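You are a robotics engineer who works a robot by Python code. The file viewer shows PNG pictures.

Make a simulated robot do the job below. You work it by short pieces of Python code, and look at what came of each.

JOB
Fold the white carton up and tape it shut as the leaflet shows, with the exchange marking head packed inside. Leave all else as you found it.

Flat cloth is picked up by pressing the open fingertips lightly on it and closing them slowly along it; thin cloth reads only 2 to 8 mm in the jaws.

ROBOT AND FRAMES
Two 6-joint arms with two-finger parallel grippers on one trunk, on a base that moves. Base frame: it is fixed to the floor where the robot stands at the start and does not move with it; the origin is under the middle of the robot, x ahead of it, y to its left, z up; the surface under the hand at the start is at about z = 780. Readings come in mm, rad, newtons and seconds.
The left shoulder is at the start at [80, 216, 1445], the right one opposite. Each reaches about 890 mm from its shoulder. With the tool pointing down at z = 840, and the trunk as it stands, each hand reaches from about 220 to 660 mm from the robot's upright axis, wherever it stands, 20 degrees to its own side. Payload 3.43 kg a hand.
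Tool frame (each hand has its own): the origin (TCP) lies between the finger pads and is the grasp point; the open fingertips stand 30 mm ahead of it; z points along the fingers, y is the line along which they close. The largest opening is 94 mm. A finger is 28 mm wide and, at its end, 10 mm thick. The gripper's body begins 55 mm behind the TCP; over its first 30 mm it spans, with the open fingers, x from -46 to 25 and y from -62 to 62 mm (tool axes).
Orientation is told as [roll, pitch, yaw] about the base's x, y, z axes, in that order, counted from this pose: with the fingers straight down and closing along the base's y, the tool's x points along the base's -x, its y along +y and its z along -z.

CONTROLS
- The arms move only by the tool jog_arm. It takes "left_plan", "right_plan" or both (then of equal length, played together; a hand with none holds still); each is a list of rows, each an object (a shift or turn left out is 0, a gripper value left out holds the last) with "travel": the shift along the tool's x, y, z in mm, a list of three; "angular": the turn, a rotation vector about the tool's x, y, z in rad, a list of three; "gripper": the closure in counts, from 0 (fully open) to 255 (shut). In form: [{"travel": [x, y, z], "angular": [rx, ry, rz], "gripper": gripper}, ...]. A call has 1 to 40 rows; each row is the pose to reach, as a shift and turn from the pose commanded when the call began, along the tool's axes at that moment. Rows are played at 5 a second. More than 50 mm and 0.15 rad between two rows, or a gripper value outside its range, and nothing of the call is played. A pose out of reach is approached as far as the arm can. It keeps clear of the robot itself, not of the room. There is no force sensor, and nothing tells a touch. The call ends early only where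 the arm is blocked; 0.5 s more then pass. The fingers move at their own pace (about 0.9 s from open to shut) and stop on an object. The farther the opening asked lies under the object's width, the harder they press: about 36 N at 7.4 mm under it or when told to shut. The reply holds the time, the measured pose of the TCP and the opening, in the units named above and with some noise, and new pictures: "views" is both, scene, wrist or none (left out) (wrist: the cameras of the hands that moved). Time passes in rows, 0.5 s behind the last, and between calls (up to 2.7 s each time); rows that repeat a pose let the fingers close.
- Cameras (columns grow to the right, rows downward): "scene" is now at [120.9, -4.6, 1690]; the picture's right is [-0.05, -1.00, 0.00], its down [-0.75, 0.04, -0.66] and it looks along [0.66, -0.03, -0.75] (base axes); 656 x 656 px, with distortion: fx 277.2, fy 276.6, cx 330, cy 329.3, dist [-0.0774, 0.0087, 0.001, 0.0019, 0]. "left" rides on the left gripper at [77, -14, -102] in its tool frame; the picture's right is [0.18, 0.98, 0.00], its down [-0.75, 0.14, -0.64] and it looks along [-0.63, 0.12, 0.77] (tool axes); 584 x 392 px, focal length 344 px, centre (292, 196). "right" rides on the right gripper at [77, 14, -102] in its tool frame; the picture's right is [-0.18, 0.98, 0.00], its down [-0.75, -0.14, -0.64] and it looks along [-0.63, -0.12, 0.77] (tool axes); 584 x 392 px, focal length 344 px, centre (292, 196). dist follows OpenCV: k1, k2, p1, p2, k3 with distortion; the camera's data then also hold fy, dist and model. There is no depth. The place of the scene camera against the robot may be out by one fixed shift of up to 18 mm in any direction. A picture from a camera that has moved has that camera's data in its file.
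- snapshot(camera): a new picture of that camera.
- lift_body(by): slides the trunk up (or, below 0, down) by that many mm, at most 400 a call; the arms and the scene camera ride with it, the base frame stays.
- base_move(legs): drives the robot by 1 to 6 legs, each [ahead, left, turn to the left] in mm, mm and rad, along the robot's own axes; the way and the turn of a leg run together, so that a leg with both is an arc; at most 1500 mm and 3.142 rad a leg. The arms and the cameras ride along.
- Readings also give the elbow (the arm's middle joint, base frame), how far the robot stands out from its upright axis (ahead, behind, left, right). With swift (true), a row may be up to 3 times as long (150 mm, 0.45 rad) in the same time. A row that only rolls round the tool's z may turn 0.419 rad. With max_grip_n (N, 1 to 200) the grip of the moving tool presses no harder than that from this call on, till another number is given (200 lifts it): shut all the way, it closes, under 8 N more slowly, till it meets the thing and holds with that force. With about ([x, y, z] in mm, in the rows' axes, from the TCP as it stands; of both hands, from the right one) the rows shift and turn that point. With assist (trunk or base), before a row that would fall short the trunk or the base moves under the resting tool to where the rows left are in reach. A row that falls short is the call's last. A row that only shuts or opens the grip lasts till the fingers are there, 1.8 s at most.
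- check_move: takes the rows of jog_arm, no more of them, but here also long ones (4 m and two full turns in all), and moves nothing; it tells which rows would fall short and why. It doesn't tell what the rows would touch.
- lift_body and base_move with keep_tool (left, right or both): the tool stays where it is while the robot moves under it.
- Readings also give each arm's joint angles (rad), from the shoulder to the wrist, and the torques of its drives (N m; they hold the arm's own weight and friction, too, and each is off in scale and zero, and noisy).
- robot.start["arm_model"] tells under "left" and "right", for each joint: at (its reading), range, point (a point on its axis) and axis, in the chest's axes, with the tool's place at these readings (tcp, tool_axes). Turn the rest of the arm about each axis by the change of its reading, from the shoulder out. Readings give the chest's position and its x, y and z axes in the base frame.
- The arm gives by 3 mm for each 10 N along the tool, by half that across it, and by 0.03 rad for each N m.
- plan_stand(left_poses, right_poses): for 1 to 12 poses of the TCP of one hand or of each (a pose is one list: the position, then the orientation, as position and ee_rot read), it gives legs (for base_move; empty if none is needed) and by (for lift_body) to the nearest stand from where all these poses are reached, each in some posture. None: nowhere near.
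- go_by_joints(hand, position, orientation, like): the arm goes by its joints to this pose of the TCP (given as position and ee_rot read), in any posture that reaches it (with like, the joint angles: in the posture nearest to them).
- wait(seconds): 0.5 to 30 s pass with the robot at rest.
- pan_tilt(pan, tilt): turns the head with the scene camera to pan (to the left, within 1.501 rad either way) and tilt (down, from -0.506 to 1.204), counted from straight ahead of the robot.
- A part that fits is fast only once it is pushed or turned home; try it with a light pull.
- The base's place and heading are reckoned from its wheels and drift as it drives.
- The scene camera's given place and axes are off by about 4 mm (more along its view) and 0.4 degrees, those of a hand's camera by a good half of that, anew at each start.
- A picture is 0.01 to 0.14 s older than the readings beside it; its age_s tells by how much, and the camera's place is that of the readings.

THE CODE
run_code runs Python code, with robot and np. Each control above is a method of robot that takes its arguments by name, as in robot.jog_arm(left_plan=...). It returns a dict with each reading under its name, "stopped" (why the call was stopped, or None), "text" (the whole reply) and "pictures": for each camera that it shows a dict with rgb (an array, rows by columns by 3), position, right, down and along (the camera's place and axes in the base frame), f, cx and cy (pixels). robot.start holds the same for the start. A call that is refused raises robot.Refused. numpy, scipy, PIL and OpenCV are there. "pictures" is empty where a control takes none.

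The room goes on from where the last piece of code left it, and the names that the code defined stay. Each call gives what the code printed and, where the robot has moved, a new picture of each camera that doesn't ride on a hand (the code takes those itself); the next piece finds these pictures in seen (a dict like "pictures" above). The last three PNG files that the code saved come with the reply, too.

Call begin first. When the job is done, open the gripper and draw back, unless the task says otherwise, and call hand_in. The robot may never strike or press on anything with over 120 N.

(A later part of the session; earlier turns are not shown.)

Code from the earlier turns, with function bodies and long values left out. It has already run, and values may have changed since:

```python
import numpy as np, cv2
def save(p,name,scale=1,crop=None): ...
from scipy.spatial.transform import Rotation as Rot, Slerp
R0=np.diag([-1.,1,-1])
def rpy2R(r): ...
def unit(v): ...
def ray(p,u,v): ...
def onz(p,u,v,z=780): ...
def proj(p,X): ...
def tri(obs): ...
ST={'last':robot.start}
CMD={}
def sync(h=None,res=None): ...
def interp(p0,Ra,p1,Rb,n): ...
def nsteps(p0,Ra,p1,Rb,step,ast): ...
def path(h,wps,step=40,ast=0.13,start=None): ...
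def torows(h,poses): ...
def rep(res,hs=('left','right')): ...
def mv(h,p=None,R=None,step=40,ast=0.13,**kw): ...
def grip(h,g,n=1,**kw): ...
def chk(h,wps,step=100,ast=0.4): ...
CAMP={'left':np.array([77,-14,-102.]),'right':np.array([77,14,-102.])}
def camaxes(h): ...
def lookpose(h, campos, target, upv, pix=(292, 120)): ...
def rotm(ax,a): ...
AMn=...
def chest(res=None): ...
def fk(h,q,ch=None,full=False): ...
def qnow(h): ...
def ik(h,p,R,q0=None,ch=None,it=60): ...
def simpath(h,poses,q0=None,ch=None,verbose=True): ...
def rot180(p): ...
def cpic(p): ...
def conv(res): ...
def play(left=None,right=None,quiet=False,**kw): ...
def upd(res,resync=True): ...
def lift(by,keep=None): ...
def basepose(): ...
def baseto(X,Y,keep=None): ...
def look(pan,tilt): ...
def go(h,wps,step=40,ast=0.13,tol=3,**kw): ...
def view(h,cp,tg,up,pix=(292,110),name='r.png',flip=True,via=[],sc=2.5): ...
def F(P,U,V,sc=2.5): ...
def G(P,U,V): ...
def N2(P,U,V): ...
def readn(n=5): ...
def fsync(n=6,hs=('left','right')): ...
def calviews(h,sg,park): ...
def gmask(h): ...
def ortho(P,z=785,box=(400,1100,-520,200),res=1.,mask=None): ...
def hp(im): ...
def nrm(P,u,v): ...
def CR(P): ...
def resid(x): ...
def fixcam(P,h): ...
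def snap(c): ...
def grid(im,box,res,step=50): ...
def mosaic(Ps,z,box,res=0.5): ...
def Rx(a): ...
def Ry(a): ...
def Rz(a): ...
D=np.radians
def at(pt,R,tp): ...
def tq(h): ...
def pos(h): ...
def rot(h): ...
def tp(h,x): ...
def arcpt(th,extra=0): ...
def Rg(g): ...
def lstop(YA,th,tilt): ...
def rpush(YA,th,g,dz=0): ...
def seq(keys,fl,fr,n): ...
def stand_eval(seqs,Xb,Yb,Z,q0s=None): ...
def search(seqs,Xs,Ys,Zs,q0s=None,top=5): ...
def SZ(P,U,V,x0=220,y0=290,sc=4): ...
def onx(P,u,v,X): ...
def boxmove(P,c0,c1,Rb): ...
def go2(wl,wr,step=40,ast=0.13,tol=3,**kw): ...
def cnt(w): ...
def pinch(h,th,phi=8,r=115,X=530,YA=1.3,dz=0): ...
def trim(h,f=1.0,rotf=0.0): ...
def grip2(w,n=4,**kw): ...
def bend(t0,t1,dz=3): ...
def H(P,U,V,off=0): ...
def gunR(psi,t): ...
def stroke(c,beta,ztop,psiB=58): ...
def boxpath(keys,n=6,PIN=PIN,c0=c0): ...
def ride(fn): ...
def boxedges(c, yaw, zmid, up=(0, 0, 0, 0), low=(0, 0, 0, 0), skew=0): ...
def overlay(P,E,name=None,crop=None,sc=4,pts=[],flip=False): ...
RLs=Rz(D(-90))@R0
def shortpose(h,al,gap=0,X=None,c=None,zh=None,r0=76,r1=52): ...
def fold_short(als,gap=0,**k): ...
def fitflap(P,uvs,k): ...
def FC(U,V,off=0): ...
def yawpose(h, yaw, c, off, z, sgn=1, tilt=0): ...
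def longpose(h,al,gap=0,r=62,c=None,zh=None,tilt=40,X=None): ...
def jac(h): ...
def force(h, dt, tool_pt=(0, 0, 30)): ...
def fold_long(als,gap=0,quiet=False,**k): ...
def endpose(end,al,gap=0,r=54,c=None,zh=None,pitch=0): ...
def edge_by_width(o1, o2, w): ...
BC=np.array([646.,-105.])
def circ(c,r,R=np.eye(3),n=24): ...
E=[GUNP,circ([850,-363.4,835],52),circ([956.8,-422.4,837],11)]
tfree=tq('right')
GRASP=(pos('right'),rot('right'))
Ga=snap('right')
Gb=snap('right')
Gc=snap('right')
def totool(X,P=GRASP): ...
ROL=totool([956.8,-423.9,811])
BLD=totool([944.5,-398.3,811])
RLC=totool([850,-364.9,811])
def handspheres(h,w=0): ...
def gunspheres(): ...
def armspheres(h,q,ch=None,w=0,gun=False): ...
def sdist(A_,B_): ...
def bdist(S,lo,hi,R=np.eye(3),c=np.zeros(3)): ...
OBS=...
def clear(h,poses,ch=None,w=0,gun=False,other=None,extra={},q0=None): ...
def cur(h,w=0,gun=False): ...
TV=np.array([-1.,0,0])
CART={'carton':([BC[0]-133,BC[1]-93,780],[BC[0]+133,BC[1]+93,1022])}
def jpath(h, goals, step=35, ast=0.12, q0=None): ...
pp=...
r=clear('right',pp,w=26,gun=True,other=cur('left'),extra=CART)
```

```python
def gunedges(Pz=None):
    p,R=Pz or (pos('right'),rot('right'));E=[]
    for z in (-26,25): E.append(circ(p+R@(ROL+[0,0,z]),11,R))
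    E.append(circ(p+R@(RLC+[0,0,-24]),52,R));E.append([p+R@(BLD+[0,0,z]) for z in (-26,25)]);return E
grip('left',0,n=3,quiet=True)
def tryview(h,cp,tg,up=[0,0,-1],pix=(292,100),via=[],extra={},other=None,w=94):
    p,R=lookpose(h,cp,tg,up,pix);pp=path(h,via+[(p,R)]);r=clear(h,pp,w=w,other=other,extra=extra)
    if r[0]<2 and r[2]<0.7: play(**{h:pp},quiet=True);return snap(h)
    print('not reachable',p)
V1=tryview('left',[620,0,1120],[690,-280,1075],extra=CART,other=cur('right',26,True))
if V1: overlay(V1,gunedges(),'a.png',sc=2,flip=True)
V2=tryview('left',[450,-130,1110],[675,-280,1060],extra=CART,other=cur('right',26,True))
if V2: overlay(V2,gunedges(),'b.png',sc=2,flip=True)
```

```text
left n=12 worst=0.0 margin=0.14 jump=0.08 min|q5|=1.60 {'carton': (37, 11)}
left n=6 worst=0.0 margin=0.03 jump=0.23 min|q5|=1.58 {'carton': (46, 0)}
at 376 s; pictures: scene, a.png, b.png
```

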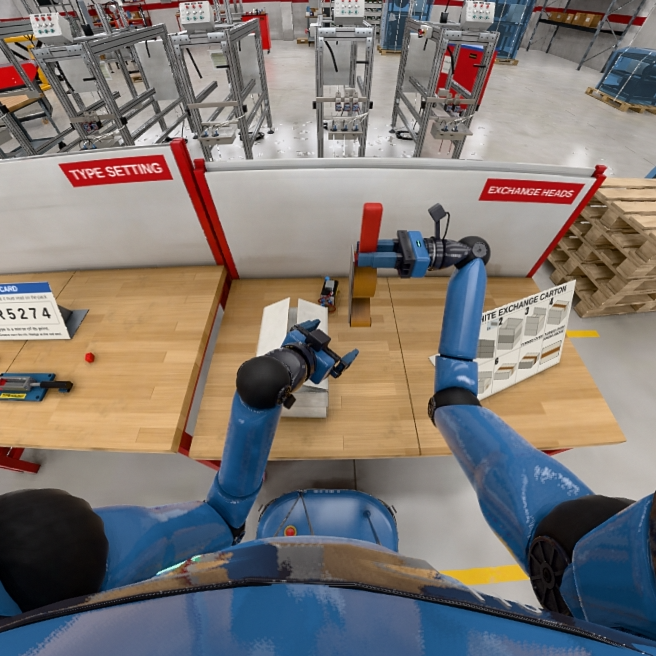

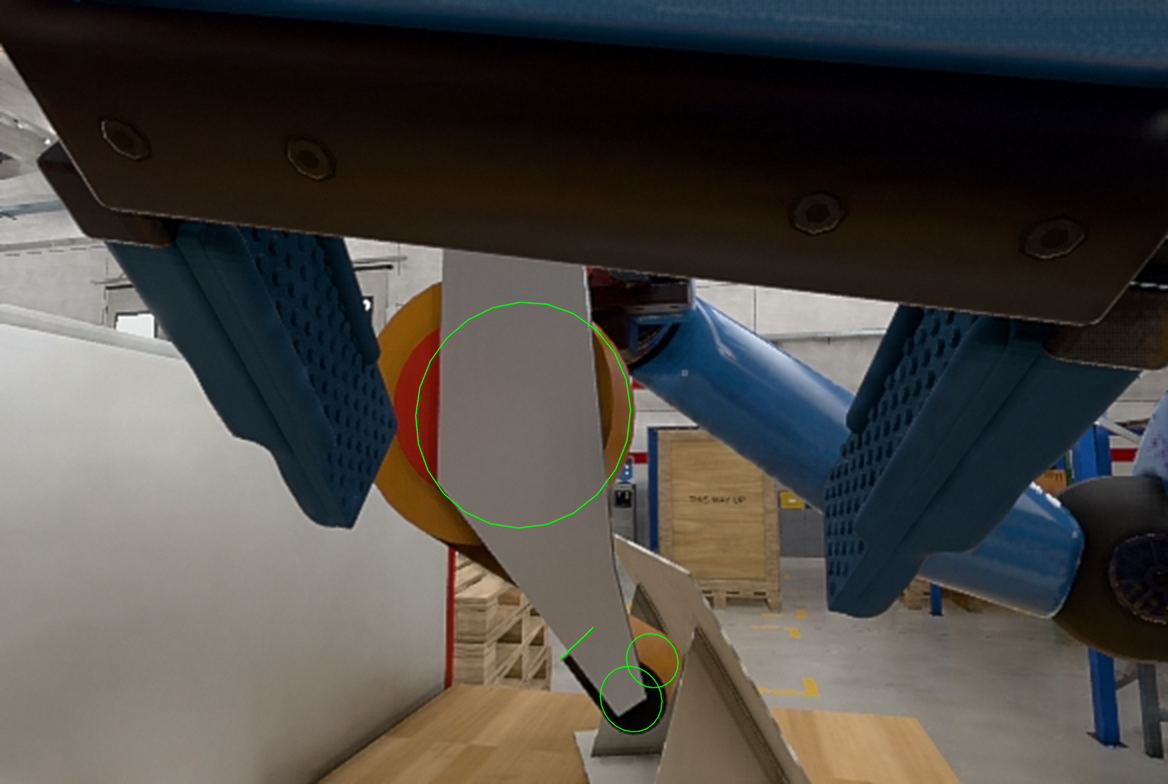

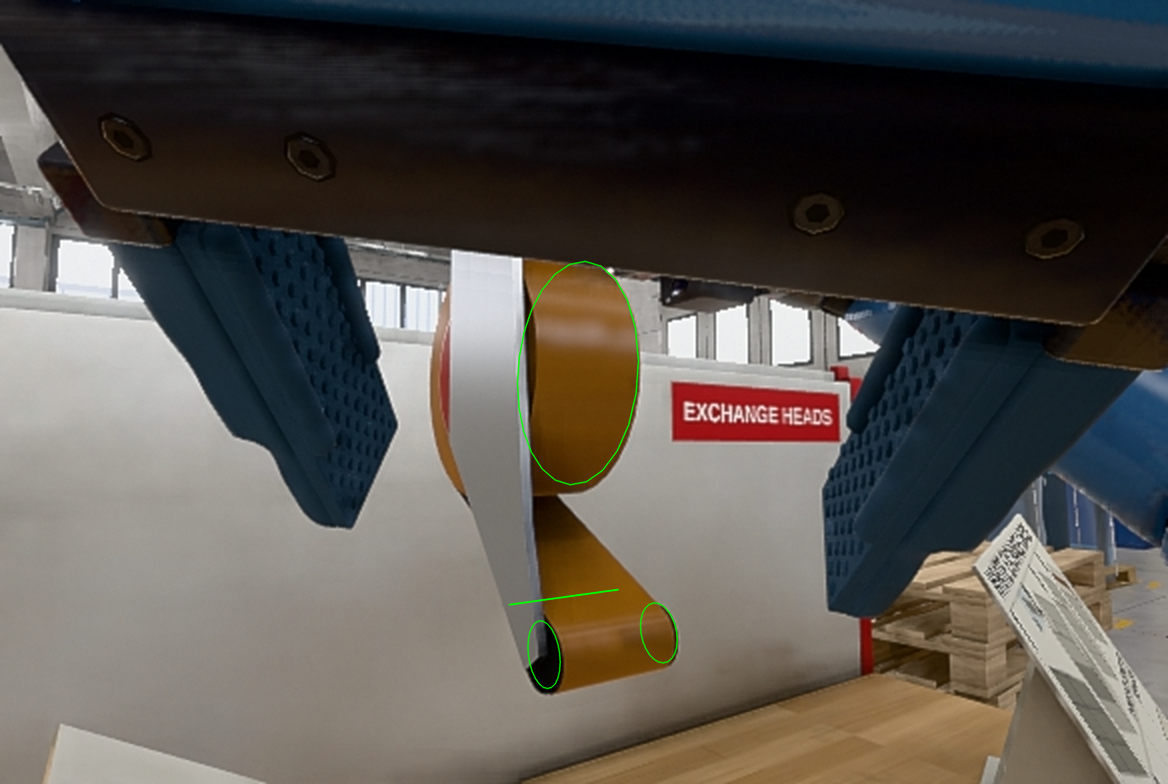

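```python
ROL=ROL+[-1.2,-0.7,0];BLD=BLD+[-1.2,-0.7,0]
BX=dict(c=np.array([646.,-105.]),yaw=0.,top=975.)
def bpt(s,y,z):
    # s along the travel (towards the robot) from the box centre, y to the left, z from the top surface
    return np.r_[BX['c'],BX['top']]+Rz(BX['yaw'])@np.array([-s,y,z])
def gpose(s,z,psi,y=0): return at(bpt(s,y,z),gunR(psi,Rz(BX['yaw'])@TV),ROL)
def dense(keys,f,ds=12,da=5):
    out=[]
    for k0,k1 in zip(keys[:-1],keys[1:]):
        k0=np.array(k0,float);k1=np.array(k1,float);a,b=f(*k0),f(*k1);n=nsteps(*a,*b,ds,D(da))
        out+=[f(*(k0+(k1-k0)*t)) for t in np.arange(1,n+1)/n]
    return out
def hold1(s,z,pitch=35): return at(bpt(s,0,z),Rz(BX['yaw'])@Ry(-D(pitch))@R0,[14,0,30])
def hold2(s,z,y=68,tilt=40): return at(bpt(s,y,z),Rz(BX['yaw'])@Rx(-D(tilt))@RLs,[14,0,30])
def qof(h,P,q0=None,ch=None):
    q,e,a=ik(h,*P,q0,ch,150)
    if e>1 or a>.01: print('ik fail',h,e,a)
    return q
qL0=np.array([0,0.3,1.8,0,-1.6,0])
for Xb,Yb,Zb in ((124,-190,1353),(135,-190,1320),(135,-160,1340)):
    ch=(np.array([Xb,Yb,Zb*1.]),Rz(-0.01));print(Xb,Yb,Zb)
    q1=qof('left',hold1(0,0),qL0,ch);q2=qof('left',hold2(0,0),qL0+[0,0,0,.7,0,-1.5],ch);print(q1,q2)
    S1_=armspheres('left',q1,ch,50);S2_=armspheres('left',q2,ch,90)
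    pa=dense([(-170,40,0),(-170,-45,0),(-144,-45,0),(-144,0,0),(-133,11,0),(-70,11,0)],gpose)
    r=clear('right',pa,ch,26,True,S1_,q0=qof('right',pa[0],None,ch));print('  min elbow',min(q[2] for q in r[3]))
    pb=dense([(-70,11,0),(0,11,25),(133,11,55),(144,0,58),(144,-78,58),(144,-78,38)],gpose)
    r=clear('right',pb,ch,26,True,S2_,q0=r[3][-1]);print(np.array(r[3])[-6],pb[-6][0])
```

```text
124 -190 1353
ik fail left 19.542482209675395 0.0953742683723725
[-0.379  0.111  2.167 -0.221 -1.701  0.295] [ 0.188  0.351  1.786  0.824 -2.007 -1.3  ]
right n=23 worst=16.1 margin=0.18 jump=0.27 min|q5|=1.42 {'other': (41, 22)}
  min elbow 0.21785434377564025
right n=48 worst=0.0 margin=0.12 jump=0.09 min|q5|=1.07 {'other': (16, 16)}
[-0.495 -0.472  2.218  1.479 -1.094  0.815] [ 367.435 -114.067 1032.514]
135 -190 1320
ik fail left 35.65058996978554 0.17401132740465414
[-0.391  0.147  2.249 -0.233 -1.818  0.277] [ 0.196  0.371  1.878  0.88  -2.007 -1.205]
right n=23 worst=0.0 margin=0.54 jump=0.12 min|q5|=1.43 {'other': (41, 22)}
  min elbow 0.5751421908359622
right n=48 worst=0.0 margin=0.02 jump=0.10 min|q5|=1.05 {'other': (11, 16)}
[-0.524 -0.491  2.332  1.421 -1.077  0.926] [ 367.435 -114.067 1032.514]
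135 -160 1340
ik fail left 19.456113945288674 0.09496239340336106
[-0.471  0.14   2.179 -0.274 -1.757  0.353] [ 0.124  0.33   1.864  0.834 -2.007 -1.21 ]
right n=23 worst=0.0 margin=0.48 jump=0.13 min|q5|=1.48 {'other': (41, 22)}
  min elbow 0.5198649190875475
right n=48 worst=0.0 margin=0.04 jump=0.10 min|q5|=1.20 {'other': (15, 16)}
[-0.365 -0.538  2.295  1.502 -1.222  0.816] [ 367.435 -114.067 1032.514]
at 376 s; pictures: none, as the robot has not moved
```

```python
def hold2(s,z,y=70,tilt=50,yaw=-70): return at(bpt(s,y,z),Rz(BX['yaw']+D(yaw))@Ry(-D(tilt))@R0,[14,0,30])
go('left',[([580,-60,1130],rpy2R([0,-0.9,-0.1]))],quiet=True)
ride(lambda:baseto(136,-170));ride(lambda:lift(-20))
W1=tryview('left',[470,-100,1130],[620,-105,980],extra=CART,other=cur('right',26,True),pix=(292,80))
W2=tryview('left',[600,130,1080],[680,-105,950],extra=CART,other=cur('right',26,True),pix=(292,80),via=[([620,20,1110],rpy2R([0,-0.9,-0.6]))])
E=boxedges(BC,0,921,(92,92,61,61))
for P,n in ((W1,'a.png'),(W2,'b.png')):
    if P: overlay(P,E,n,crop=(0,0,584,290),sc=2.5,flip=True)
```

```text
left: n=5 worst=49.4 margin=0.00 jump=0.07 qend=[-0.299  0.019  2.566 -0.166 -1.767  0.099]
Traceback (most recent call last):
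  File "code74", line 3, in <module>
    go('left',[([580,-60,1130],rpy2R([0,-0.9,-0.1]))],quiet=True)
    ~~^^^^^^^^^^^^^^^^^^^^^^^^^^^^^^^^^^^^^^^^^^^^^^^^^^^^^^^^^^^
  File "code12", line 5, in go
    simpath(h,pp);raise RuntimeError('not reachable')
                  ^^^^^^^^^^^^^^^^^^^^^^^^^^^^^^^^^^^
RuntimeError: not reachable
at 376 s; pictures: none, as the robot has not moved
```

```python
def jgo(h,goals,w=94,gun=False,extra={},minc=12,og=None,**kw):
    o='left' if h=='right' else 'right'
    pp=jpath(h,goals);r=simpath(h,pp,verbose=False)
    other=cur(o,ST['last'][o+'_width'],ST.get('gun') and o=='right');gun=ST.get('gun') and h=='right';w=ST['last'][h+'_width']
    cs={}
    for q in r[3]:
        S=armspheres(h,q,None,w,gun)
        for k,b in {**OBS,**extra}.items(): cs[k]=min(cs.get(k,1e9),round(bdist(S,*b)))
        cs['other']=min(cs.get('other',1e9),round(sdist(S,other)))
    g=goals[-1];e=0 if isinstance(g,np.ndarray) else np.linalg.norm(pp[-1][0]-g[0])
    if r[0]>2 or e>2 or min(cs.values())<minc: print(h,r[:3],e,cs);raise RuntimeError('path not clear')
    if not isinstance(g,np.ndarray): pp[-1]=(np.array(g[0],float),g[1])
    return play(**{h:pp},**kw)
ST['gun']=True
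def jview(h,cp,tg,up=[0,0,-1],pix=(292,90),extra={},via=[],q0=None,minc=12):
    p,R=lookpose(h,cp,tg,up,pix);jgo(h,via+[(p,R) if q0 is None else (p,R,q0)],extra=extra,quiet=True,minc=minc);return snap(h)
jgo('left',[([680,20,1130],rpy2R([0,-0.9,-0.3]))],extra=CART,quiet=True)
ride(lambda:baseto(136,-170));ride(lambda:lift(-15))
W2=jview('left',[620,130,1080],[680,-105,950],extra=CART)
E=boxedges(BC,0,921,(92,92,61,61));overlay(W2,E,'b.png',crop=(0,0,584,290),sc=2.5,flip=True)
W1=jview('left',[500,-40,1130],[680,-105,980],extra=CART)
overlay(W1,E,'a.png',crop=(0,0,584,290),sc=2.5,flip=True)
```

```text
chest [ 136.252 -166.052 1354.2  ] heading -0.006999999999999951
chest [ 134.283 -169.957 1340.5  ] heading -0.008999999999999952
ik fail 25.663888259866038 0.12528398351389303 [ 0.23   0.353  1.997  0.839 -2.007 -1.181]
left (np.float64(0.01588306329111004), np.float64(1.9835519927458023e-05), np.float64(0.10458162860158743)) 25.66388825986641 {'bench': 163, 'lbench': 143, 'panel': 346, 'leaflet': 547, 'head': 299, 'carton': 0, 'other': 192}
Traceback (most recent call last):
  File "code75", line 20, in <module>
    W2=jview('left',[620,130,1080],[680,-105,950],extra=CART)
  File "code75", line 17, in jview
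    p,R=lookpose(h,cp,tg,up,pix);jgo(h,via+[(p,R) if q0 is None else (p,R,q0)],extra=extra,quiet=True,minc=minc);return snap(h)
                                 ~~~^^^^^^^^^^^^^^^^^^^^^^^^^^^^^^^^^^^^^^^^^^^^^^^^^^^^^^^^^^^^^^^^^^^^^^^^^^^^
  File "code75", line 12, in jgo
    if r[0]>2 or e>2 or min(cs.values())<minc: print(h,r[:3],e,cs);raise RuntimeError('path not clear')
                                                                   ^^^^^^^^^^^^^^^^^^^^^^^^^^^^^^^^^^^^
RuntimeError: path not clear
at 380 s; pictures: scene
```

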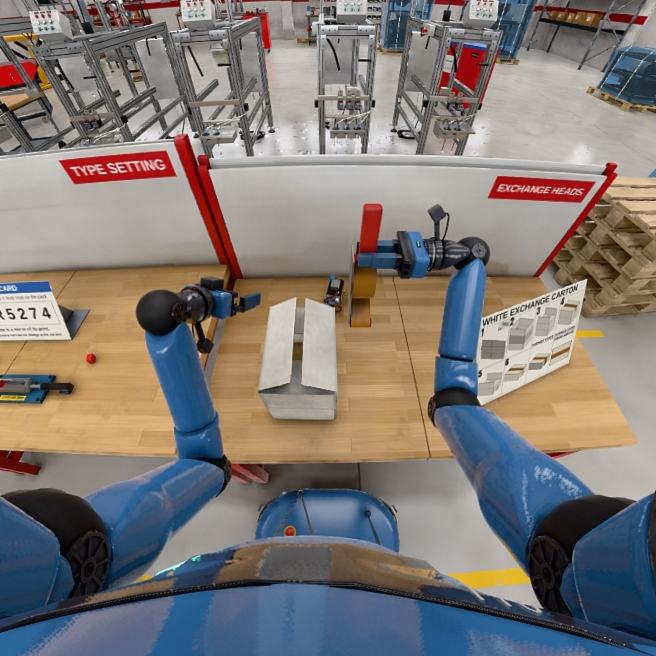

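```python
rng=np.random.default_rng(0)
def autoview(h,cp,tg,extra={},sd=50,n=150,pix=(292,85),minc=20,via=[],up=[0,0,-1]):
    o='left' if h=='right' else 'right';other=cur(o,ST['last'][o+'_width'],ST.get('gun') and o=='right');best=[]
    for i in range(n):
        d=rng.normal(size=3)*sd*(i>0);u=np.array(up,float)+rng.normal(size=3)*0.25*(i>0)
        p,R=lookpose(h,np.array(cp)+d,tg,u,pix);q,e,a=ik(h,p,R,None,None,60);rg=AMn[h]['rg']
        if e>0.5 or a>0.005 or np.minimum(q-rg[:,0],rg[:,1]-q).min()<0.04 or q[2]<0.5: continue
        S=armspheres(h,q,None,ST['last'][h+'_width'])
        if min([bdist(S,*b) for b in {**OBS,**extra}.values()]+[sdist(S,other)])<minc: continue
        best.append((np.linalg.norm(d)+60*np.linalg.norm(u-up),p,R,q))
    for _,p,R,q in sorted(best,key=lambda x:x[0])[:6]:
        try: jgo(h,via+[(p,R,q)],extra=extra,quiet=True,minc=min(minc,12));P=snap(h);print('camera at',P['position']);return P
        except RuntimeError as ex:
            if 'clear' not in str(ex): raise
    raise RuntimeError('no view')
E=boxedges(BC,0,921,(92,92,61,61))
W2=autoview('left',[600,140,1060],[670,-105,950],extra=CART)
overlay(W2,E,'b.png',crop=(0,0,584,290),sc=2.5,flip=True)
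W1=autoview('left',[500,-40,1130],[680,-105,980],extra=CART,via=[([680,40,1130],rpy2R([0,-0.9,-0.4]))])
overlay(W1,E,'a.png',crop=(0,0,584,290),sc=2.5,flip=True)
```

```text
left (np.float64(0.006726962177277828), np.float64(0.10166952394335182), np.float64(0.1303006032484597)) 5.329305855986653e-05 {'bench': 163, 'lbench': 134, 'panel': 363, 'leaflet': 566, 'head': 344, 'carton': 9, 'other': 206}
left (np.float64(0.018195433646356292), np.float64(0.09730850337043284), np.float64(0.12334247290913791)) 0.0013441855440781184 {'bench': 163, 'lbench': 109, 'panel': 362, 'leaflet': 565, 'head': 338, 'carton': 3, 'other': 206}
Traceback (most recent call last):
  File "code76", line 18, in <module>
    W2=autoview('left',[600,140,1060],[670,-105,950],extra=CART)
  File "code76", line 16, in autoview
    raise RuntimeError('no view')
RuntimeError: no view
at 380 s; pictures: none, as the robot has not moved
```

```python
grip('left',cnt(50),n=3,quiet=True)
Sx=snap('scene');overlay(Sx,E,'b.png',(245,285,355,430),6)
jgo('left',[hold1(-10,90,42)],extra=CART)
W1=snap('left');overlay(W1,E,'a.png',crop=(0,0,584,290),sc=2.5,flip=True)
```

```text
left p=[ 647.407 -104.018 1096.4  ] rpy=[ 0.003 -0.732 -0.003] w=50.0 err=[ 1.077  0.982 -0.262] aerr=[ 0.002  0.001 -0.001] q=[-0.459, 0.258, 0.0, 2.321, -0.323, -1.887, 0.253]
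at 385 s; pictures: scene, b.png, a.png
```

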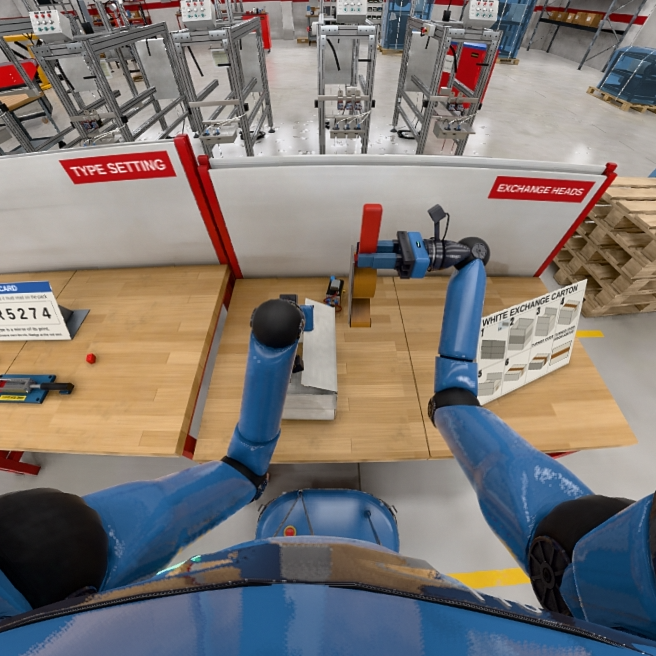

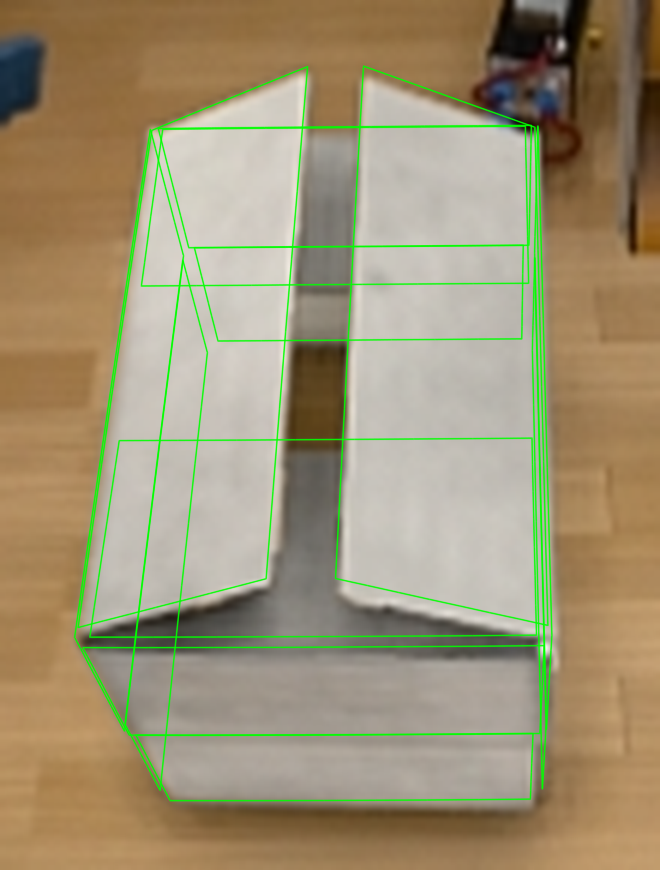

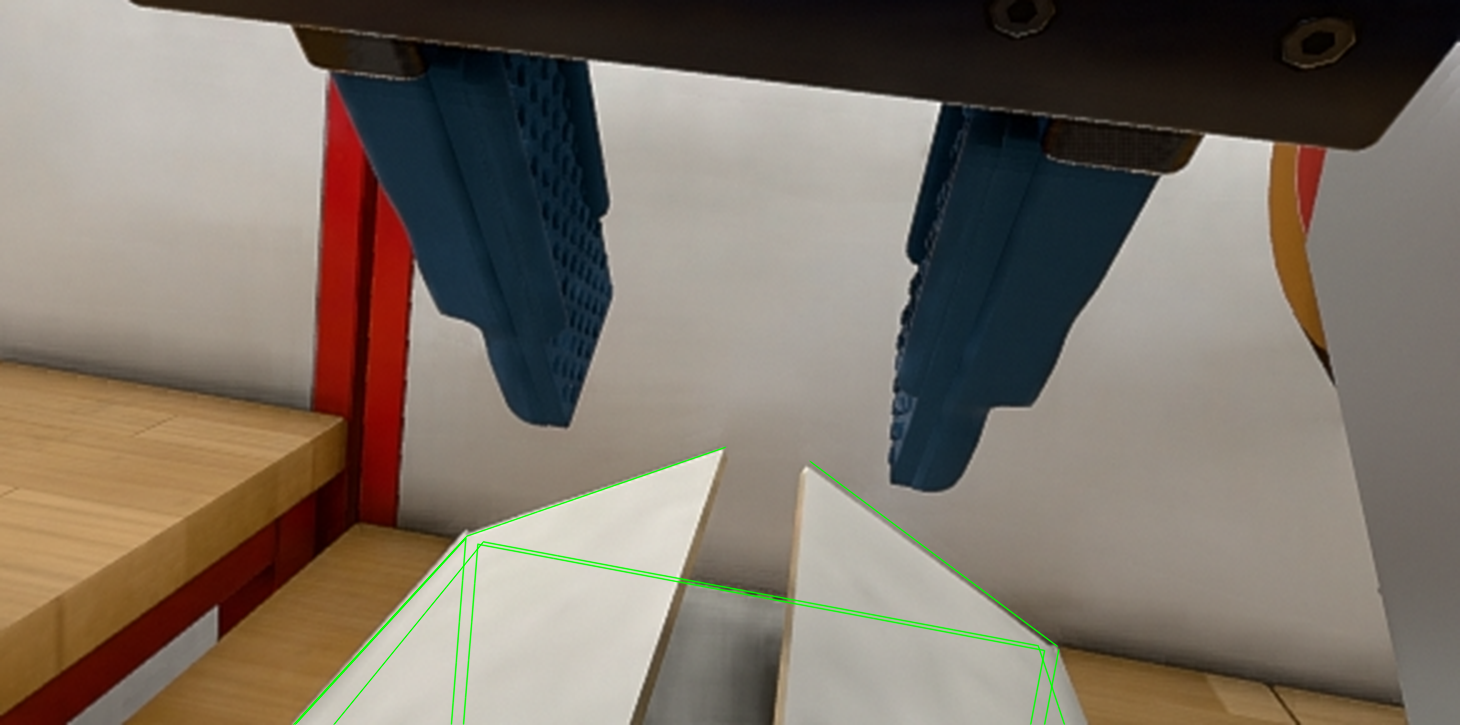

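```python
BX.update(c=np.array([645.,-105.5]),yaw=0.003,top=975.)
LOG={'left':[],'right':[]}
def feats(h,q,j):
    m=AMn[h];R=np.eye(3);t=np.zeros(3);pts=[];axs=[];Rs=[]
    for k in range(6):
        pts.append((R@m['pt'][k]+t)/1000);axs.append(R@m['ax'][k]);Rj=rotm(m['ax'][k],q[k]-m['at'][k]);t=t+R@(m['pt'][k]-Rj@m['pt'][k]);R=R@Rj;Rs.append(R)
    g=np.array([0,0,9.81]);f=[1.]
    for k in range(j,6):
        f.append(axs[j]@np.cross(pts[k]-pts[j],g));f+=[0.1*axs[j]@np.cross(Rs[k][:,i],g) for i in range(3)]
    return np.array(f)
def logmove(h,poses,**kw):
    q0=qnow(h);play(**{h:poses},quiet=True,**kw);LOG[h].append((qnow(h),tq(h),np.tanh((qnow(h)-q0)/0.01)))
GMOD={}
def fitgrav(h,data,name=None):
    W=[];sd=[]
    for j in range(6):
        A_=np.array([np.r_[feats(h,q,j),s_[j]] for q,t,s_ in data]);b=np.array([t[j] for q,t,s_ in data])
        w=np.linalg.solve(A_.T@A_+1e-3*np.eye(A_.shape[1]),A_.T@b);W.append(w);sd.append((A_@w-b).std())
    GMOD[name or h]=W;print('resid',np.array(sd),'friction',np.array([w[-1] for w in W]))
def dtau(h,name=None):
    q=qnow(h);return tq(h)-np.array([feats(h,q,j)@GMOD[name or h][j][:-1] for j in range(6)])
def gforce(): return force('right',dtau('right','gun'),ROL)
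other=cur('left',50);trim('right',0.5)
keys=[(-150,60,0,-165),(-150,0,0,-165),(-144,-45,0,-160),(-140,-20,-10,-170),(-133,11,5,-160),(-100,11,-10,-165),(-70,11,0,-170),(-110,40,15,-160),(-60,11,15,-170),(0,11,0,-175),(20,11,20,-175),(25,11,40,-175),(30,0,58,-175),(30,-40,58,-175),(30,-78,58,-175),(30,-78,38,-175),(10,-50,20,-175),(20,-20,68,-175),(-30,20,45,-175),(-60,-60,10,-175),(-100,-80,0,-170),(-110,-20,25,-200),(-40,60,-10,-220),(-90,90,10,-190),(-120,100,0,-165)]
allp=path('right',[gpose(*keys[0])])+dense(keys,gpose,30,7)
r=clear('right',allp,w=26,gun=True,other=other,extra=CART)
```

```text
right n=81 worst=0.0 margin=0.05 jump=0.32 min|q5|=1.72 {'leaflet': (45, 39), 'carton': (37, 0)}
at 385 s; pictures: none, as the robot has not moved
```

```python
LOG['right']=[]
logmove('right',path('right',[gpose(*keys[0])],25))
for k0,k1 in zip(keys[:-1],keys[1:]):
    pp=dense([k0,k1],gpose,20,5);n=len(pp)
    if n>=2: logmove('right',pp[:n//2])
    logmove('right',pp[n//2:])
fitgrav('right',LOG['right'],'gun');GUNLOG=list(LOG['right']);print(len(GUNLOG),gforce());rep(ST['last'],['right'])
```

```text
resid [0.321 0.357 0.257 0.047 0.065 0.039] friction [-0.068 -0.208 -0.102  0.04   0.017 -0.008]
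49 [-0.15   0.08  -0.324]
 right p=[ 799.22  -276.365 1264.   ] rpy=[ 0.471  1.568 -1.095] w=26.3 err=[0.969 2.743 0.85 ] aerr=[-0.002 -0.001  0.002] q=[0.152, 0.871, 0.0, 1.234, 1.653, -1.716, 2.108]
at 434 s; pictures: scene
```

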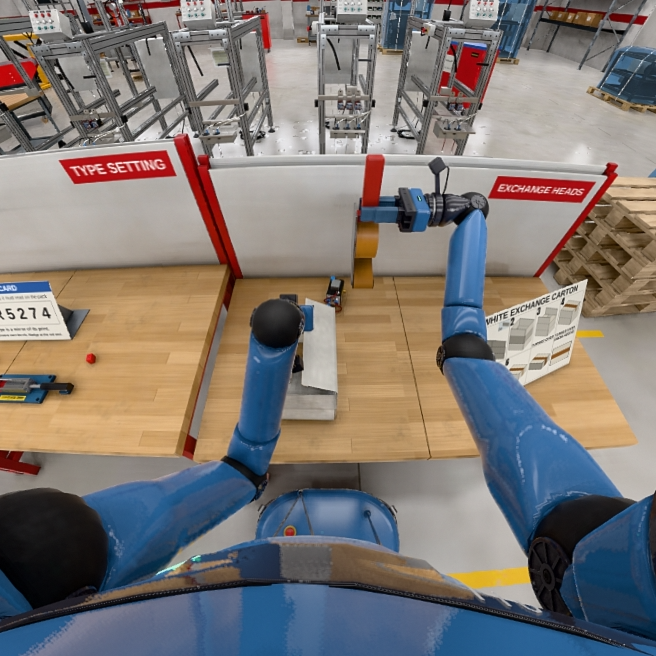

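```python
trim('left',0.6);trim('right',0.6)
go('left',[hold1(-10,45,38)],step=15,quiet=True);tL0=tq('left')
def lforce(): return force('left',tq('left')-tL0,[14,0,30])
go('left',[hold1(-10,4,38)],step=4,quiet=True);print(lforce(),tp('left',[14,0,30]))
for z in (1,-1,-3,-5,-7,-9):
    mv('left',*hold1(-10,z,38),quiet=True);f=lforce();print(z,f,tp('left',[14,0,30]))
    if f[2]<-17: break
HZ=z
CART={'carton':([BX['c'][0]-133,BX['c'][1]-93,780],[BX['c'][0]+133,BX['c'][1]+93,976])}
pp=dense([(-120,100,0,-165),(-150,50,0,-100),(-150,35,0,0)],gpose,25);clear('right',pp,w=26,gun=True,other=cur('left',50),extra=CART);play(right=pp)
PL=snap('left');overlay(PL,gunedges()+[[bpt(-133,0,0),bpt(0,0,0)],[bpt(-133,-93,0),bpt(-133,93,0)]],'a.png',crop=(0,0,584,290),sc=2.5,flip=True)
```

```text
[ 0.044  0.227 -6.62 ] [ 654.774 -102.992  980.707]
1 [ 1.88   0.086 -8.414] [ 654.892 -104.38   980.307]
-1 [ 1.119  0.96  -8.128] [ 654.328 -104.589  977.507]
-3 [ 0.686  1.262 -7.599] [ 654.42  -105.344  973.407]
-5 [ 0.311  0.908 -7.356] [ 654.951 -103.52   973.507]
-7 [  1.056   0.703 -12.005] [ 654.891 -103.543  973.222]
-9 [  0.674  -0.139 -15.859] [ 654.904 -103.86   973.046]
right n=9 worst=0.0 margin=0.31 jump=0.06 min|q5|=1.47 {'carton': (27, 8)}
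 right p=[ 825.159 -114.469 1199.2  ] rpy=[ 0.083  1.566 -1.481] w=26.3 err=[-2.596 -0.45   1.05 ] aerr=[-0.005 -0.     0.004] q=[-0.119, 0.883, 0.0, 0.993, 1.536, -1.475, 1.88]
at 443 s; pictures: scene, a.png
```

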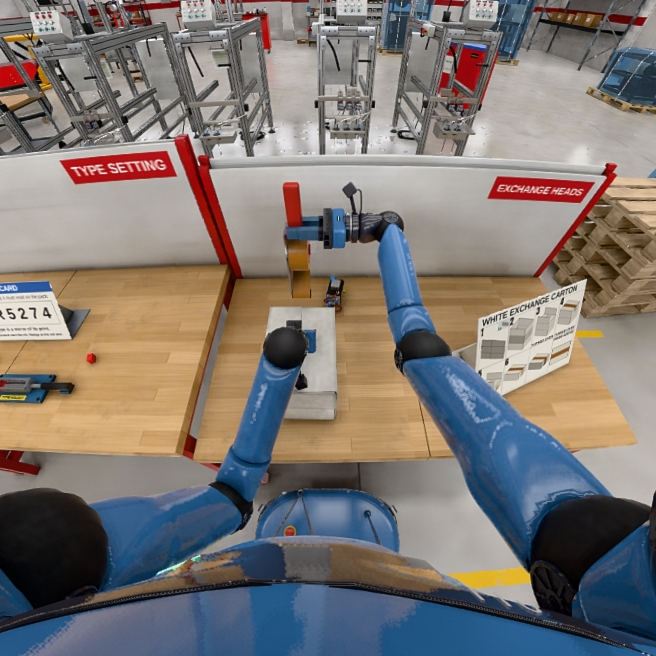

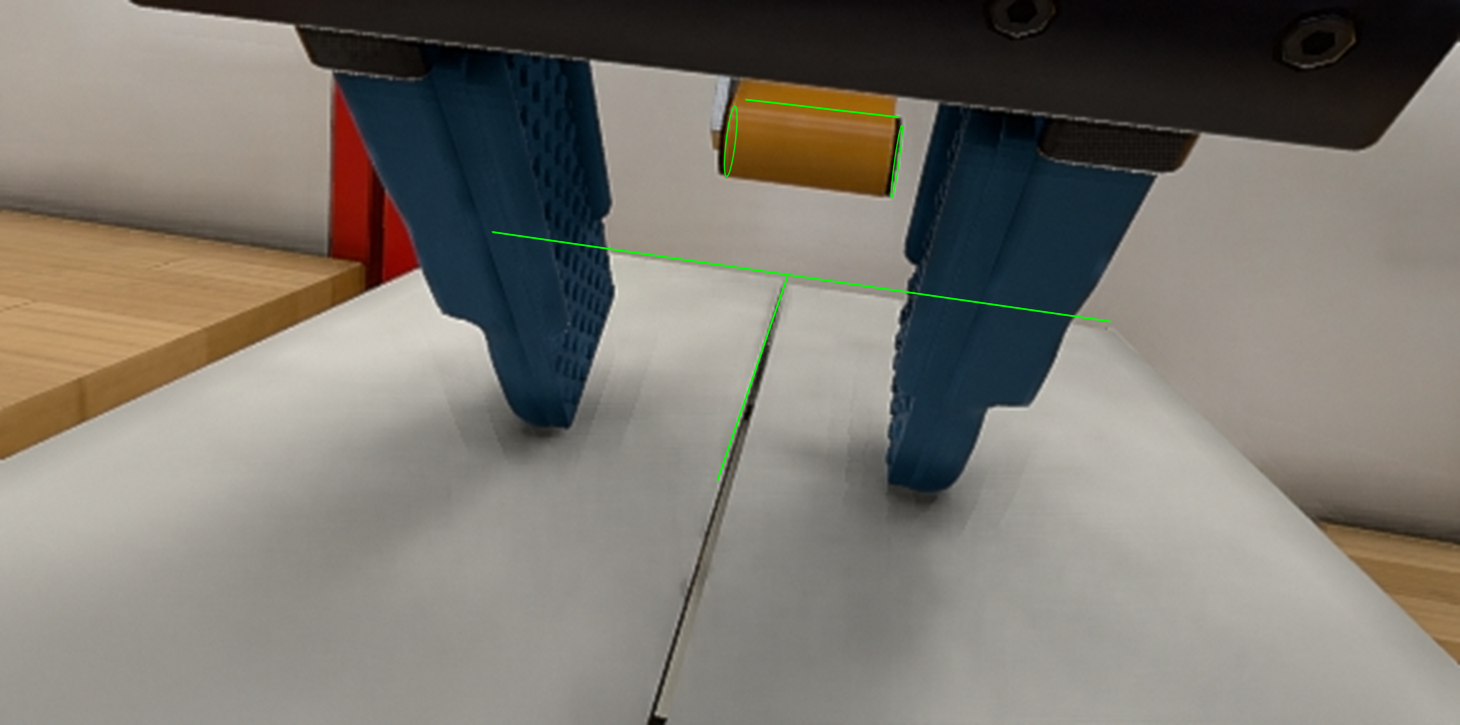

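```python
BX.update(c=np.array([645.,-106.]),top=974.);ROL=ROL+[0,0,0.7]
def rolnow():
    X=Rz(BX['yaw']).T@(tp('right',ROL)-np.r_[BX['c'],BX['top']]);return np.array([-X[0],X[1],X[2]])
GK=[None]
def gto(s,z,psi,y=0,ds=4,da=3,pr=True):
    pp=dense([GK[0],(s,z,psi,y)],gpose,ds,da);w=simpath('right',pp,verbose=False)
    if w[0]>2: raise RuntimeError('reach')
    play(right=pp,quiet=True);GK[0]=(s,z,psi,y);f=gforce();f=np.array([-f[0],f[1],f[2]])
    if pr: print(GK[0],'roller',np.round(rolnow(),1),'F(s,y,z)',np.round(f,1),'w',ST['last']['right_width'],'L',np.round(lforce(),1))
    return f
GK[0]=(-150,35,0,0)
gto(-160,25,0,ds=10);gto(-160,-45,0,ds=12)
for s_ in np.arange(-150,-132,2):
    f=gto(s_,-45,0)
    if f[0]>3.5: break
```

```text
(-160, 25, 0, 0) roller [-158.4   -0.3   24.5] F(s,y,z) [-0.1 -0.5 -0.1] w 26.3 L [ -0.8   0.7 -14.8]
(-160, -45, 0, 0) roller [-157.2   -0.3  -44.6] F(s,y,z) [-0.  -0.8 -0.2] w 26.3 L [  1.    0.4 -16.1]
(np.int64(-150), -45, 0, 0) roller [-148.4   -0.5  -45.3] F(s,y,z) [-0.   0.4 -0.3] w 26.3 L [  0.7   0.3 -15.9]
(np.int64(-148), -45, 0, 0) roller [-147.2   -0.2  -45.2] F(s,y,z) [ 0.4  0.2 -0.4] w 26.3 L [  0.6   0.2 -15.5]
(np.int64(-146), -45, 0, 0) roller [-146.5    1.1  -45.4] F(s,y,z) [ 2.1  0.2 -0.5] w 26.3 L [  0.4   0.4 -15.5]
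(np.int64(-144), -45, 0, 0) roller [-147.1   -0.4  -46.5] F(s,y,z) [ 3.1 -0.  -0.5] w 26.3 L [  0.5   0.3 -15.7]
(np.int64(-142), -45, 0, 0) roller [-145.5   -0.7  -46.3] F(s,y,z) [ 3.9  0.3 -0.5] w 26.3 L [  1.2  -0.1 -15.9]
at 449 s; pictures: scene
```

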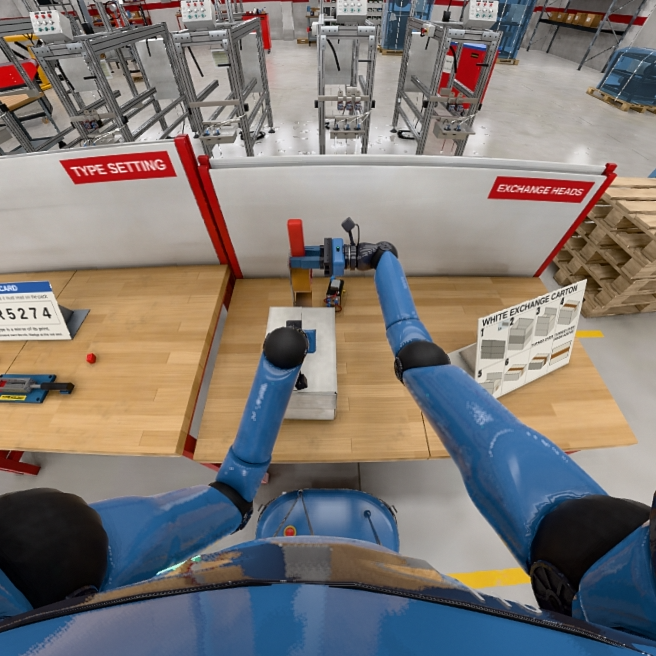

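```python
gto(-140,-45,0);robot.wait(seconds=1)
for z in (-42,-38,-34,-28,-22):
    f=gto(-140,z,0,ds=2)
    if abs(f[2])>12: break
PL=snap('left');PR=snap('right')
save(np.hstack([overlay(PL,gunedges(),crop=(0,0,584,290),sc=1.5,flip=True),overlay(PR,[],crop=(0,0,584,290),sc=1.5)]),'a.png')
```

```text
(-140, -45, 0, 0) roller [-146.2    0.1  -45.6] F(s,y,z) [ 5.  -0.2 -0.1] w 26.3 L [  0.9   0.4 -16. ]
(-140, -42, 0, 0) roller [-146.3   -0.6  -44.2] F(s,y,z) [ 4.9 -0.2  0.3] w 26.3 L [  0.7   0.4 -15.3]
(-140, -38, 0, 0) roller [-145.3   -0.8  -39.7] F(s,y,z) [ 5.1 -0.4  0.2] w 26.3 L [  1.3   0.3 -16.1]
(-140, -34, 0, 0) roller [-144.7   -1.1  -35.2] F(s,y,z) [ 4.6 -0.4  0.5] w 26.3 L [  1.2   0.3 -15.5]
(-140, -28, 0, 0) roller [-144.6    0.   -29.9] F(s,y,z) [ 4.8 -0.1  1.1] w 26.3 L [  1.2   0.4 -15.9]
(-140, -22, 0, 0) roller [-144.9   -1.4  -22.7] F(s,y,z) [ 4.8 -0.5  0.5] w 26.3 L [  1.    0.4 -15.6]
at 454 s; pictures: scene, a.png
```

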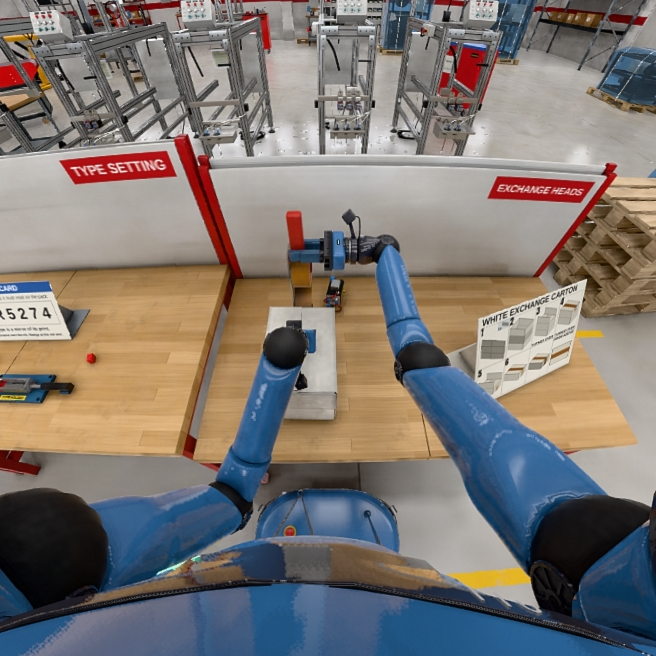

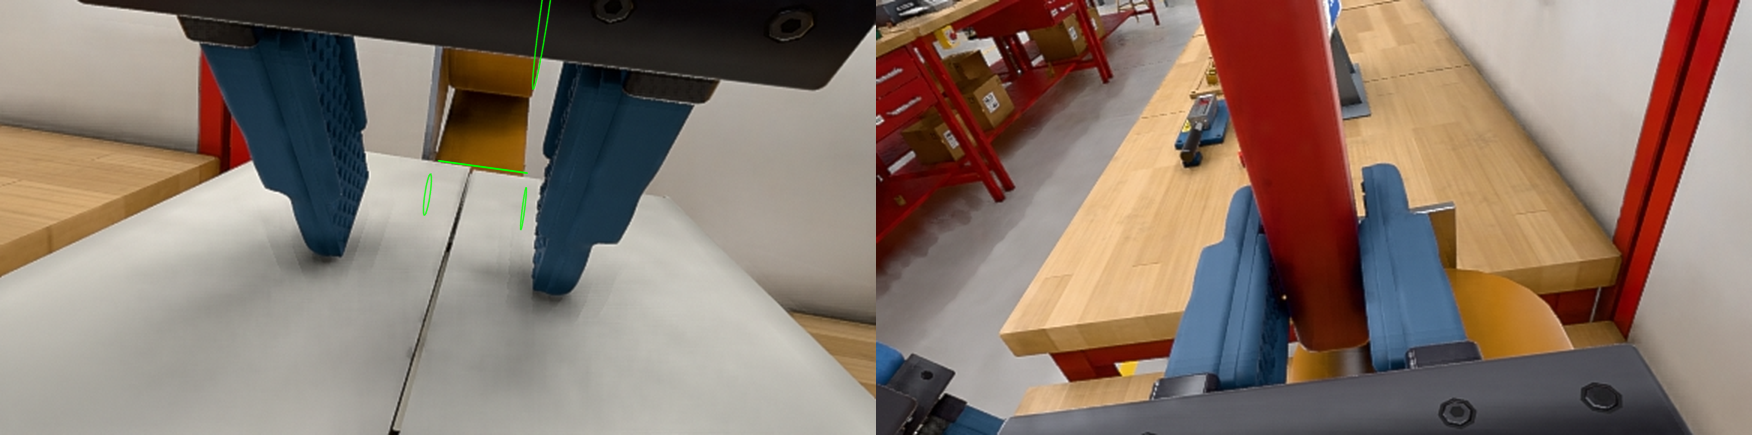

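```python
for k in ((-140,-14,0),(-140,-7,0),(-142,-1,0),(-145,6,0),(-146,16,0)):
    f=gto(*k,ds=2)
PL=snap('left');overlay(PL,[],'a.png',crop=(200,130,380,270),sc=6,flip=True)
```

```text
(-140, -14, 0, 0) roller [-144.5   -1.7  -14.8] F(s,y,z) [4.5 0.3 0.4] w 26.3 L [  2.    0.2 -16.3]
(-140, -7, 0, 0) roller [-144.9    0.3   -7.9] F(s,y,z) [4.8 0.4 0.3] w 26.3 L [  1.8   0.2 -16. ]
(-142, -1, 0, 0) roller [-144.6    0.7   -1.3] F(s,y,z) [ 3.2 -0.3 -1.1] w 26.3 L [  1.6   0.5 -15.8]
(-145, 6, 0, 0) roller [-142.5    0.8    4.8] F(s,y,z) [ 0.2 -1.   0. ] w 26.3 L [ -0.4   0.7 -14.7]
(-146, 16, 0, 0) roller [-144.8   -0.6   15.8] F(s,y,z) [ 0.1 -0.2 -0.2] w 26.3 L [  0.6   0.4 -15.8]
at 460 s; pictures: scene, a.png
```

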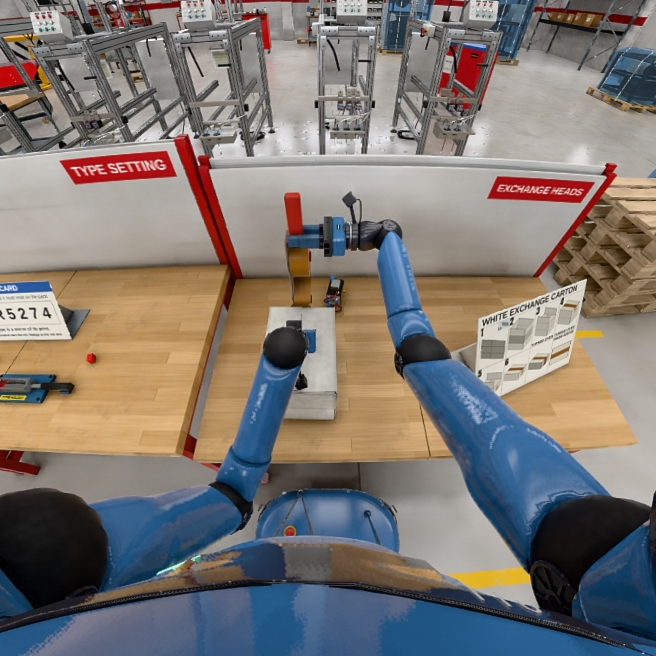

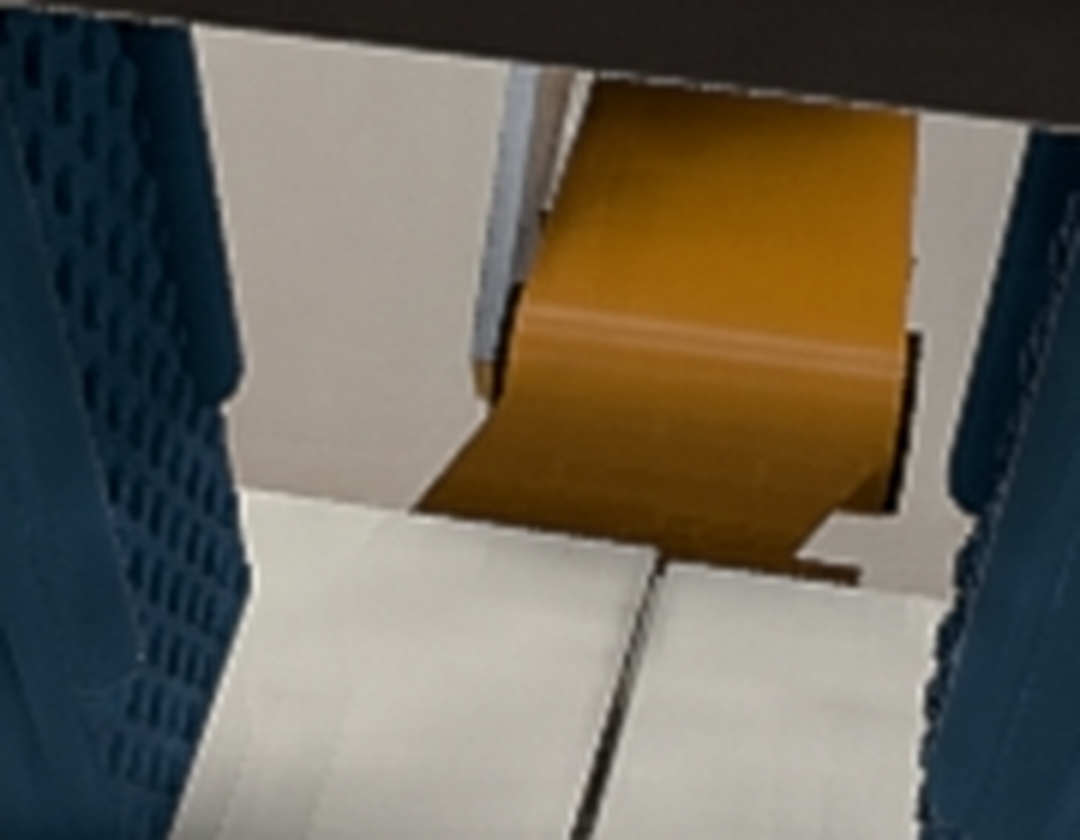

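```python
gto(-135,15,0,ds=3);gto(-125,13,0,ds=3)
for z in (11,9,7,5,3):
    f=gto(-123,z,0)
    if f[2]<-6: break
ZP=z
for s_ in (-115,-105,-90):
    f=gto(s_,ZP,0,ds=3)
PL=snap('left');overlay(PL,[],'a.png',crop=(180,110,400,270),sc=5,flip=True)
save(snap('scene'),'b.png',8,(255,260,345,350))
```

```text
(-135, 15, 0, 0) roller [-133.5   -0.6   14.5] F(s,y,z) [-0.2 -0.   0. ] w 26.3 L [  1.    0.2 -15.7]
(-125, 13, 0, 0) roller [-124.4    0.5   12.6] F(s,y,z) [ 0.1 -0.3 -0.4] w 26.3 L [  0.3   0.5 -15.2]
(-123, 11, 0, 0) roller [-121.8   -1.2   11.5] F(s,y,z) [-0.   0.4 -1.2] w 26.3 L [  0.8   0.2 -15.5]
(-123, 9, 0, 0) roller [-121.7   -1.1   11.4] F(s,y,z) [ 0.   0.3 -6.4] w 26.3 L [  0.1  -0.2 -15.2]
(-115, 9, 0, 0) roller [-112.5    0.3   10.9] F(s,y,z) [ 0.9 -0.2 -7.3] w 26.3 L [ -1.5   0.5 -13.9]
(-105, 9, 0, 0) roller [-103.1    0.6   10.5] F(s,y,z) [ 0.7 -0.  -7.6] w 26.2 L [ -0.6   0.5 -14.4]
(-90, 9, 0, 0) roller [-86.8  -0.   10.5] F(s,y,z) [ 0.7  0.1 -7.9] w 26.2 L [ -0.2   0.3 -14.9]
at 467 s; pictures: scene, a.png, b.png
```

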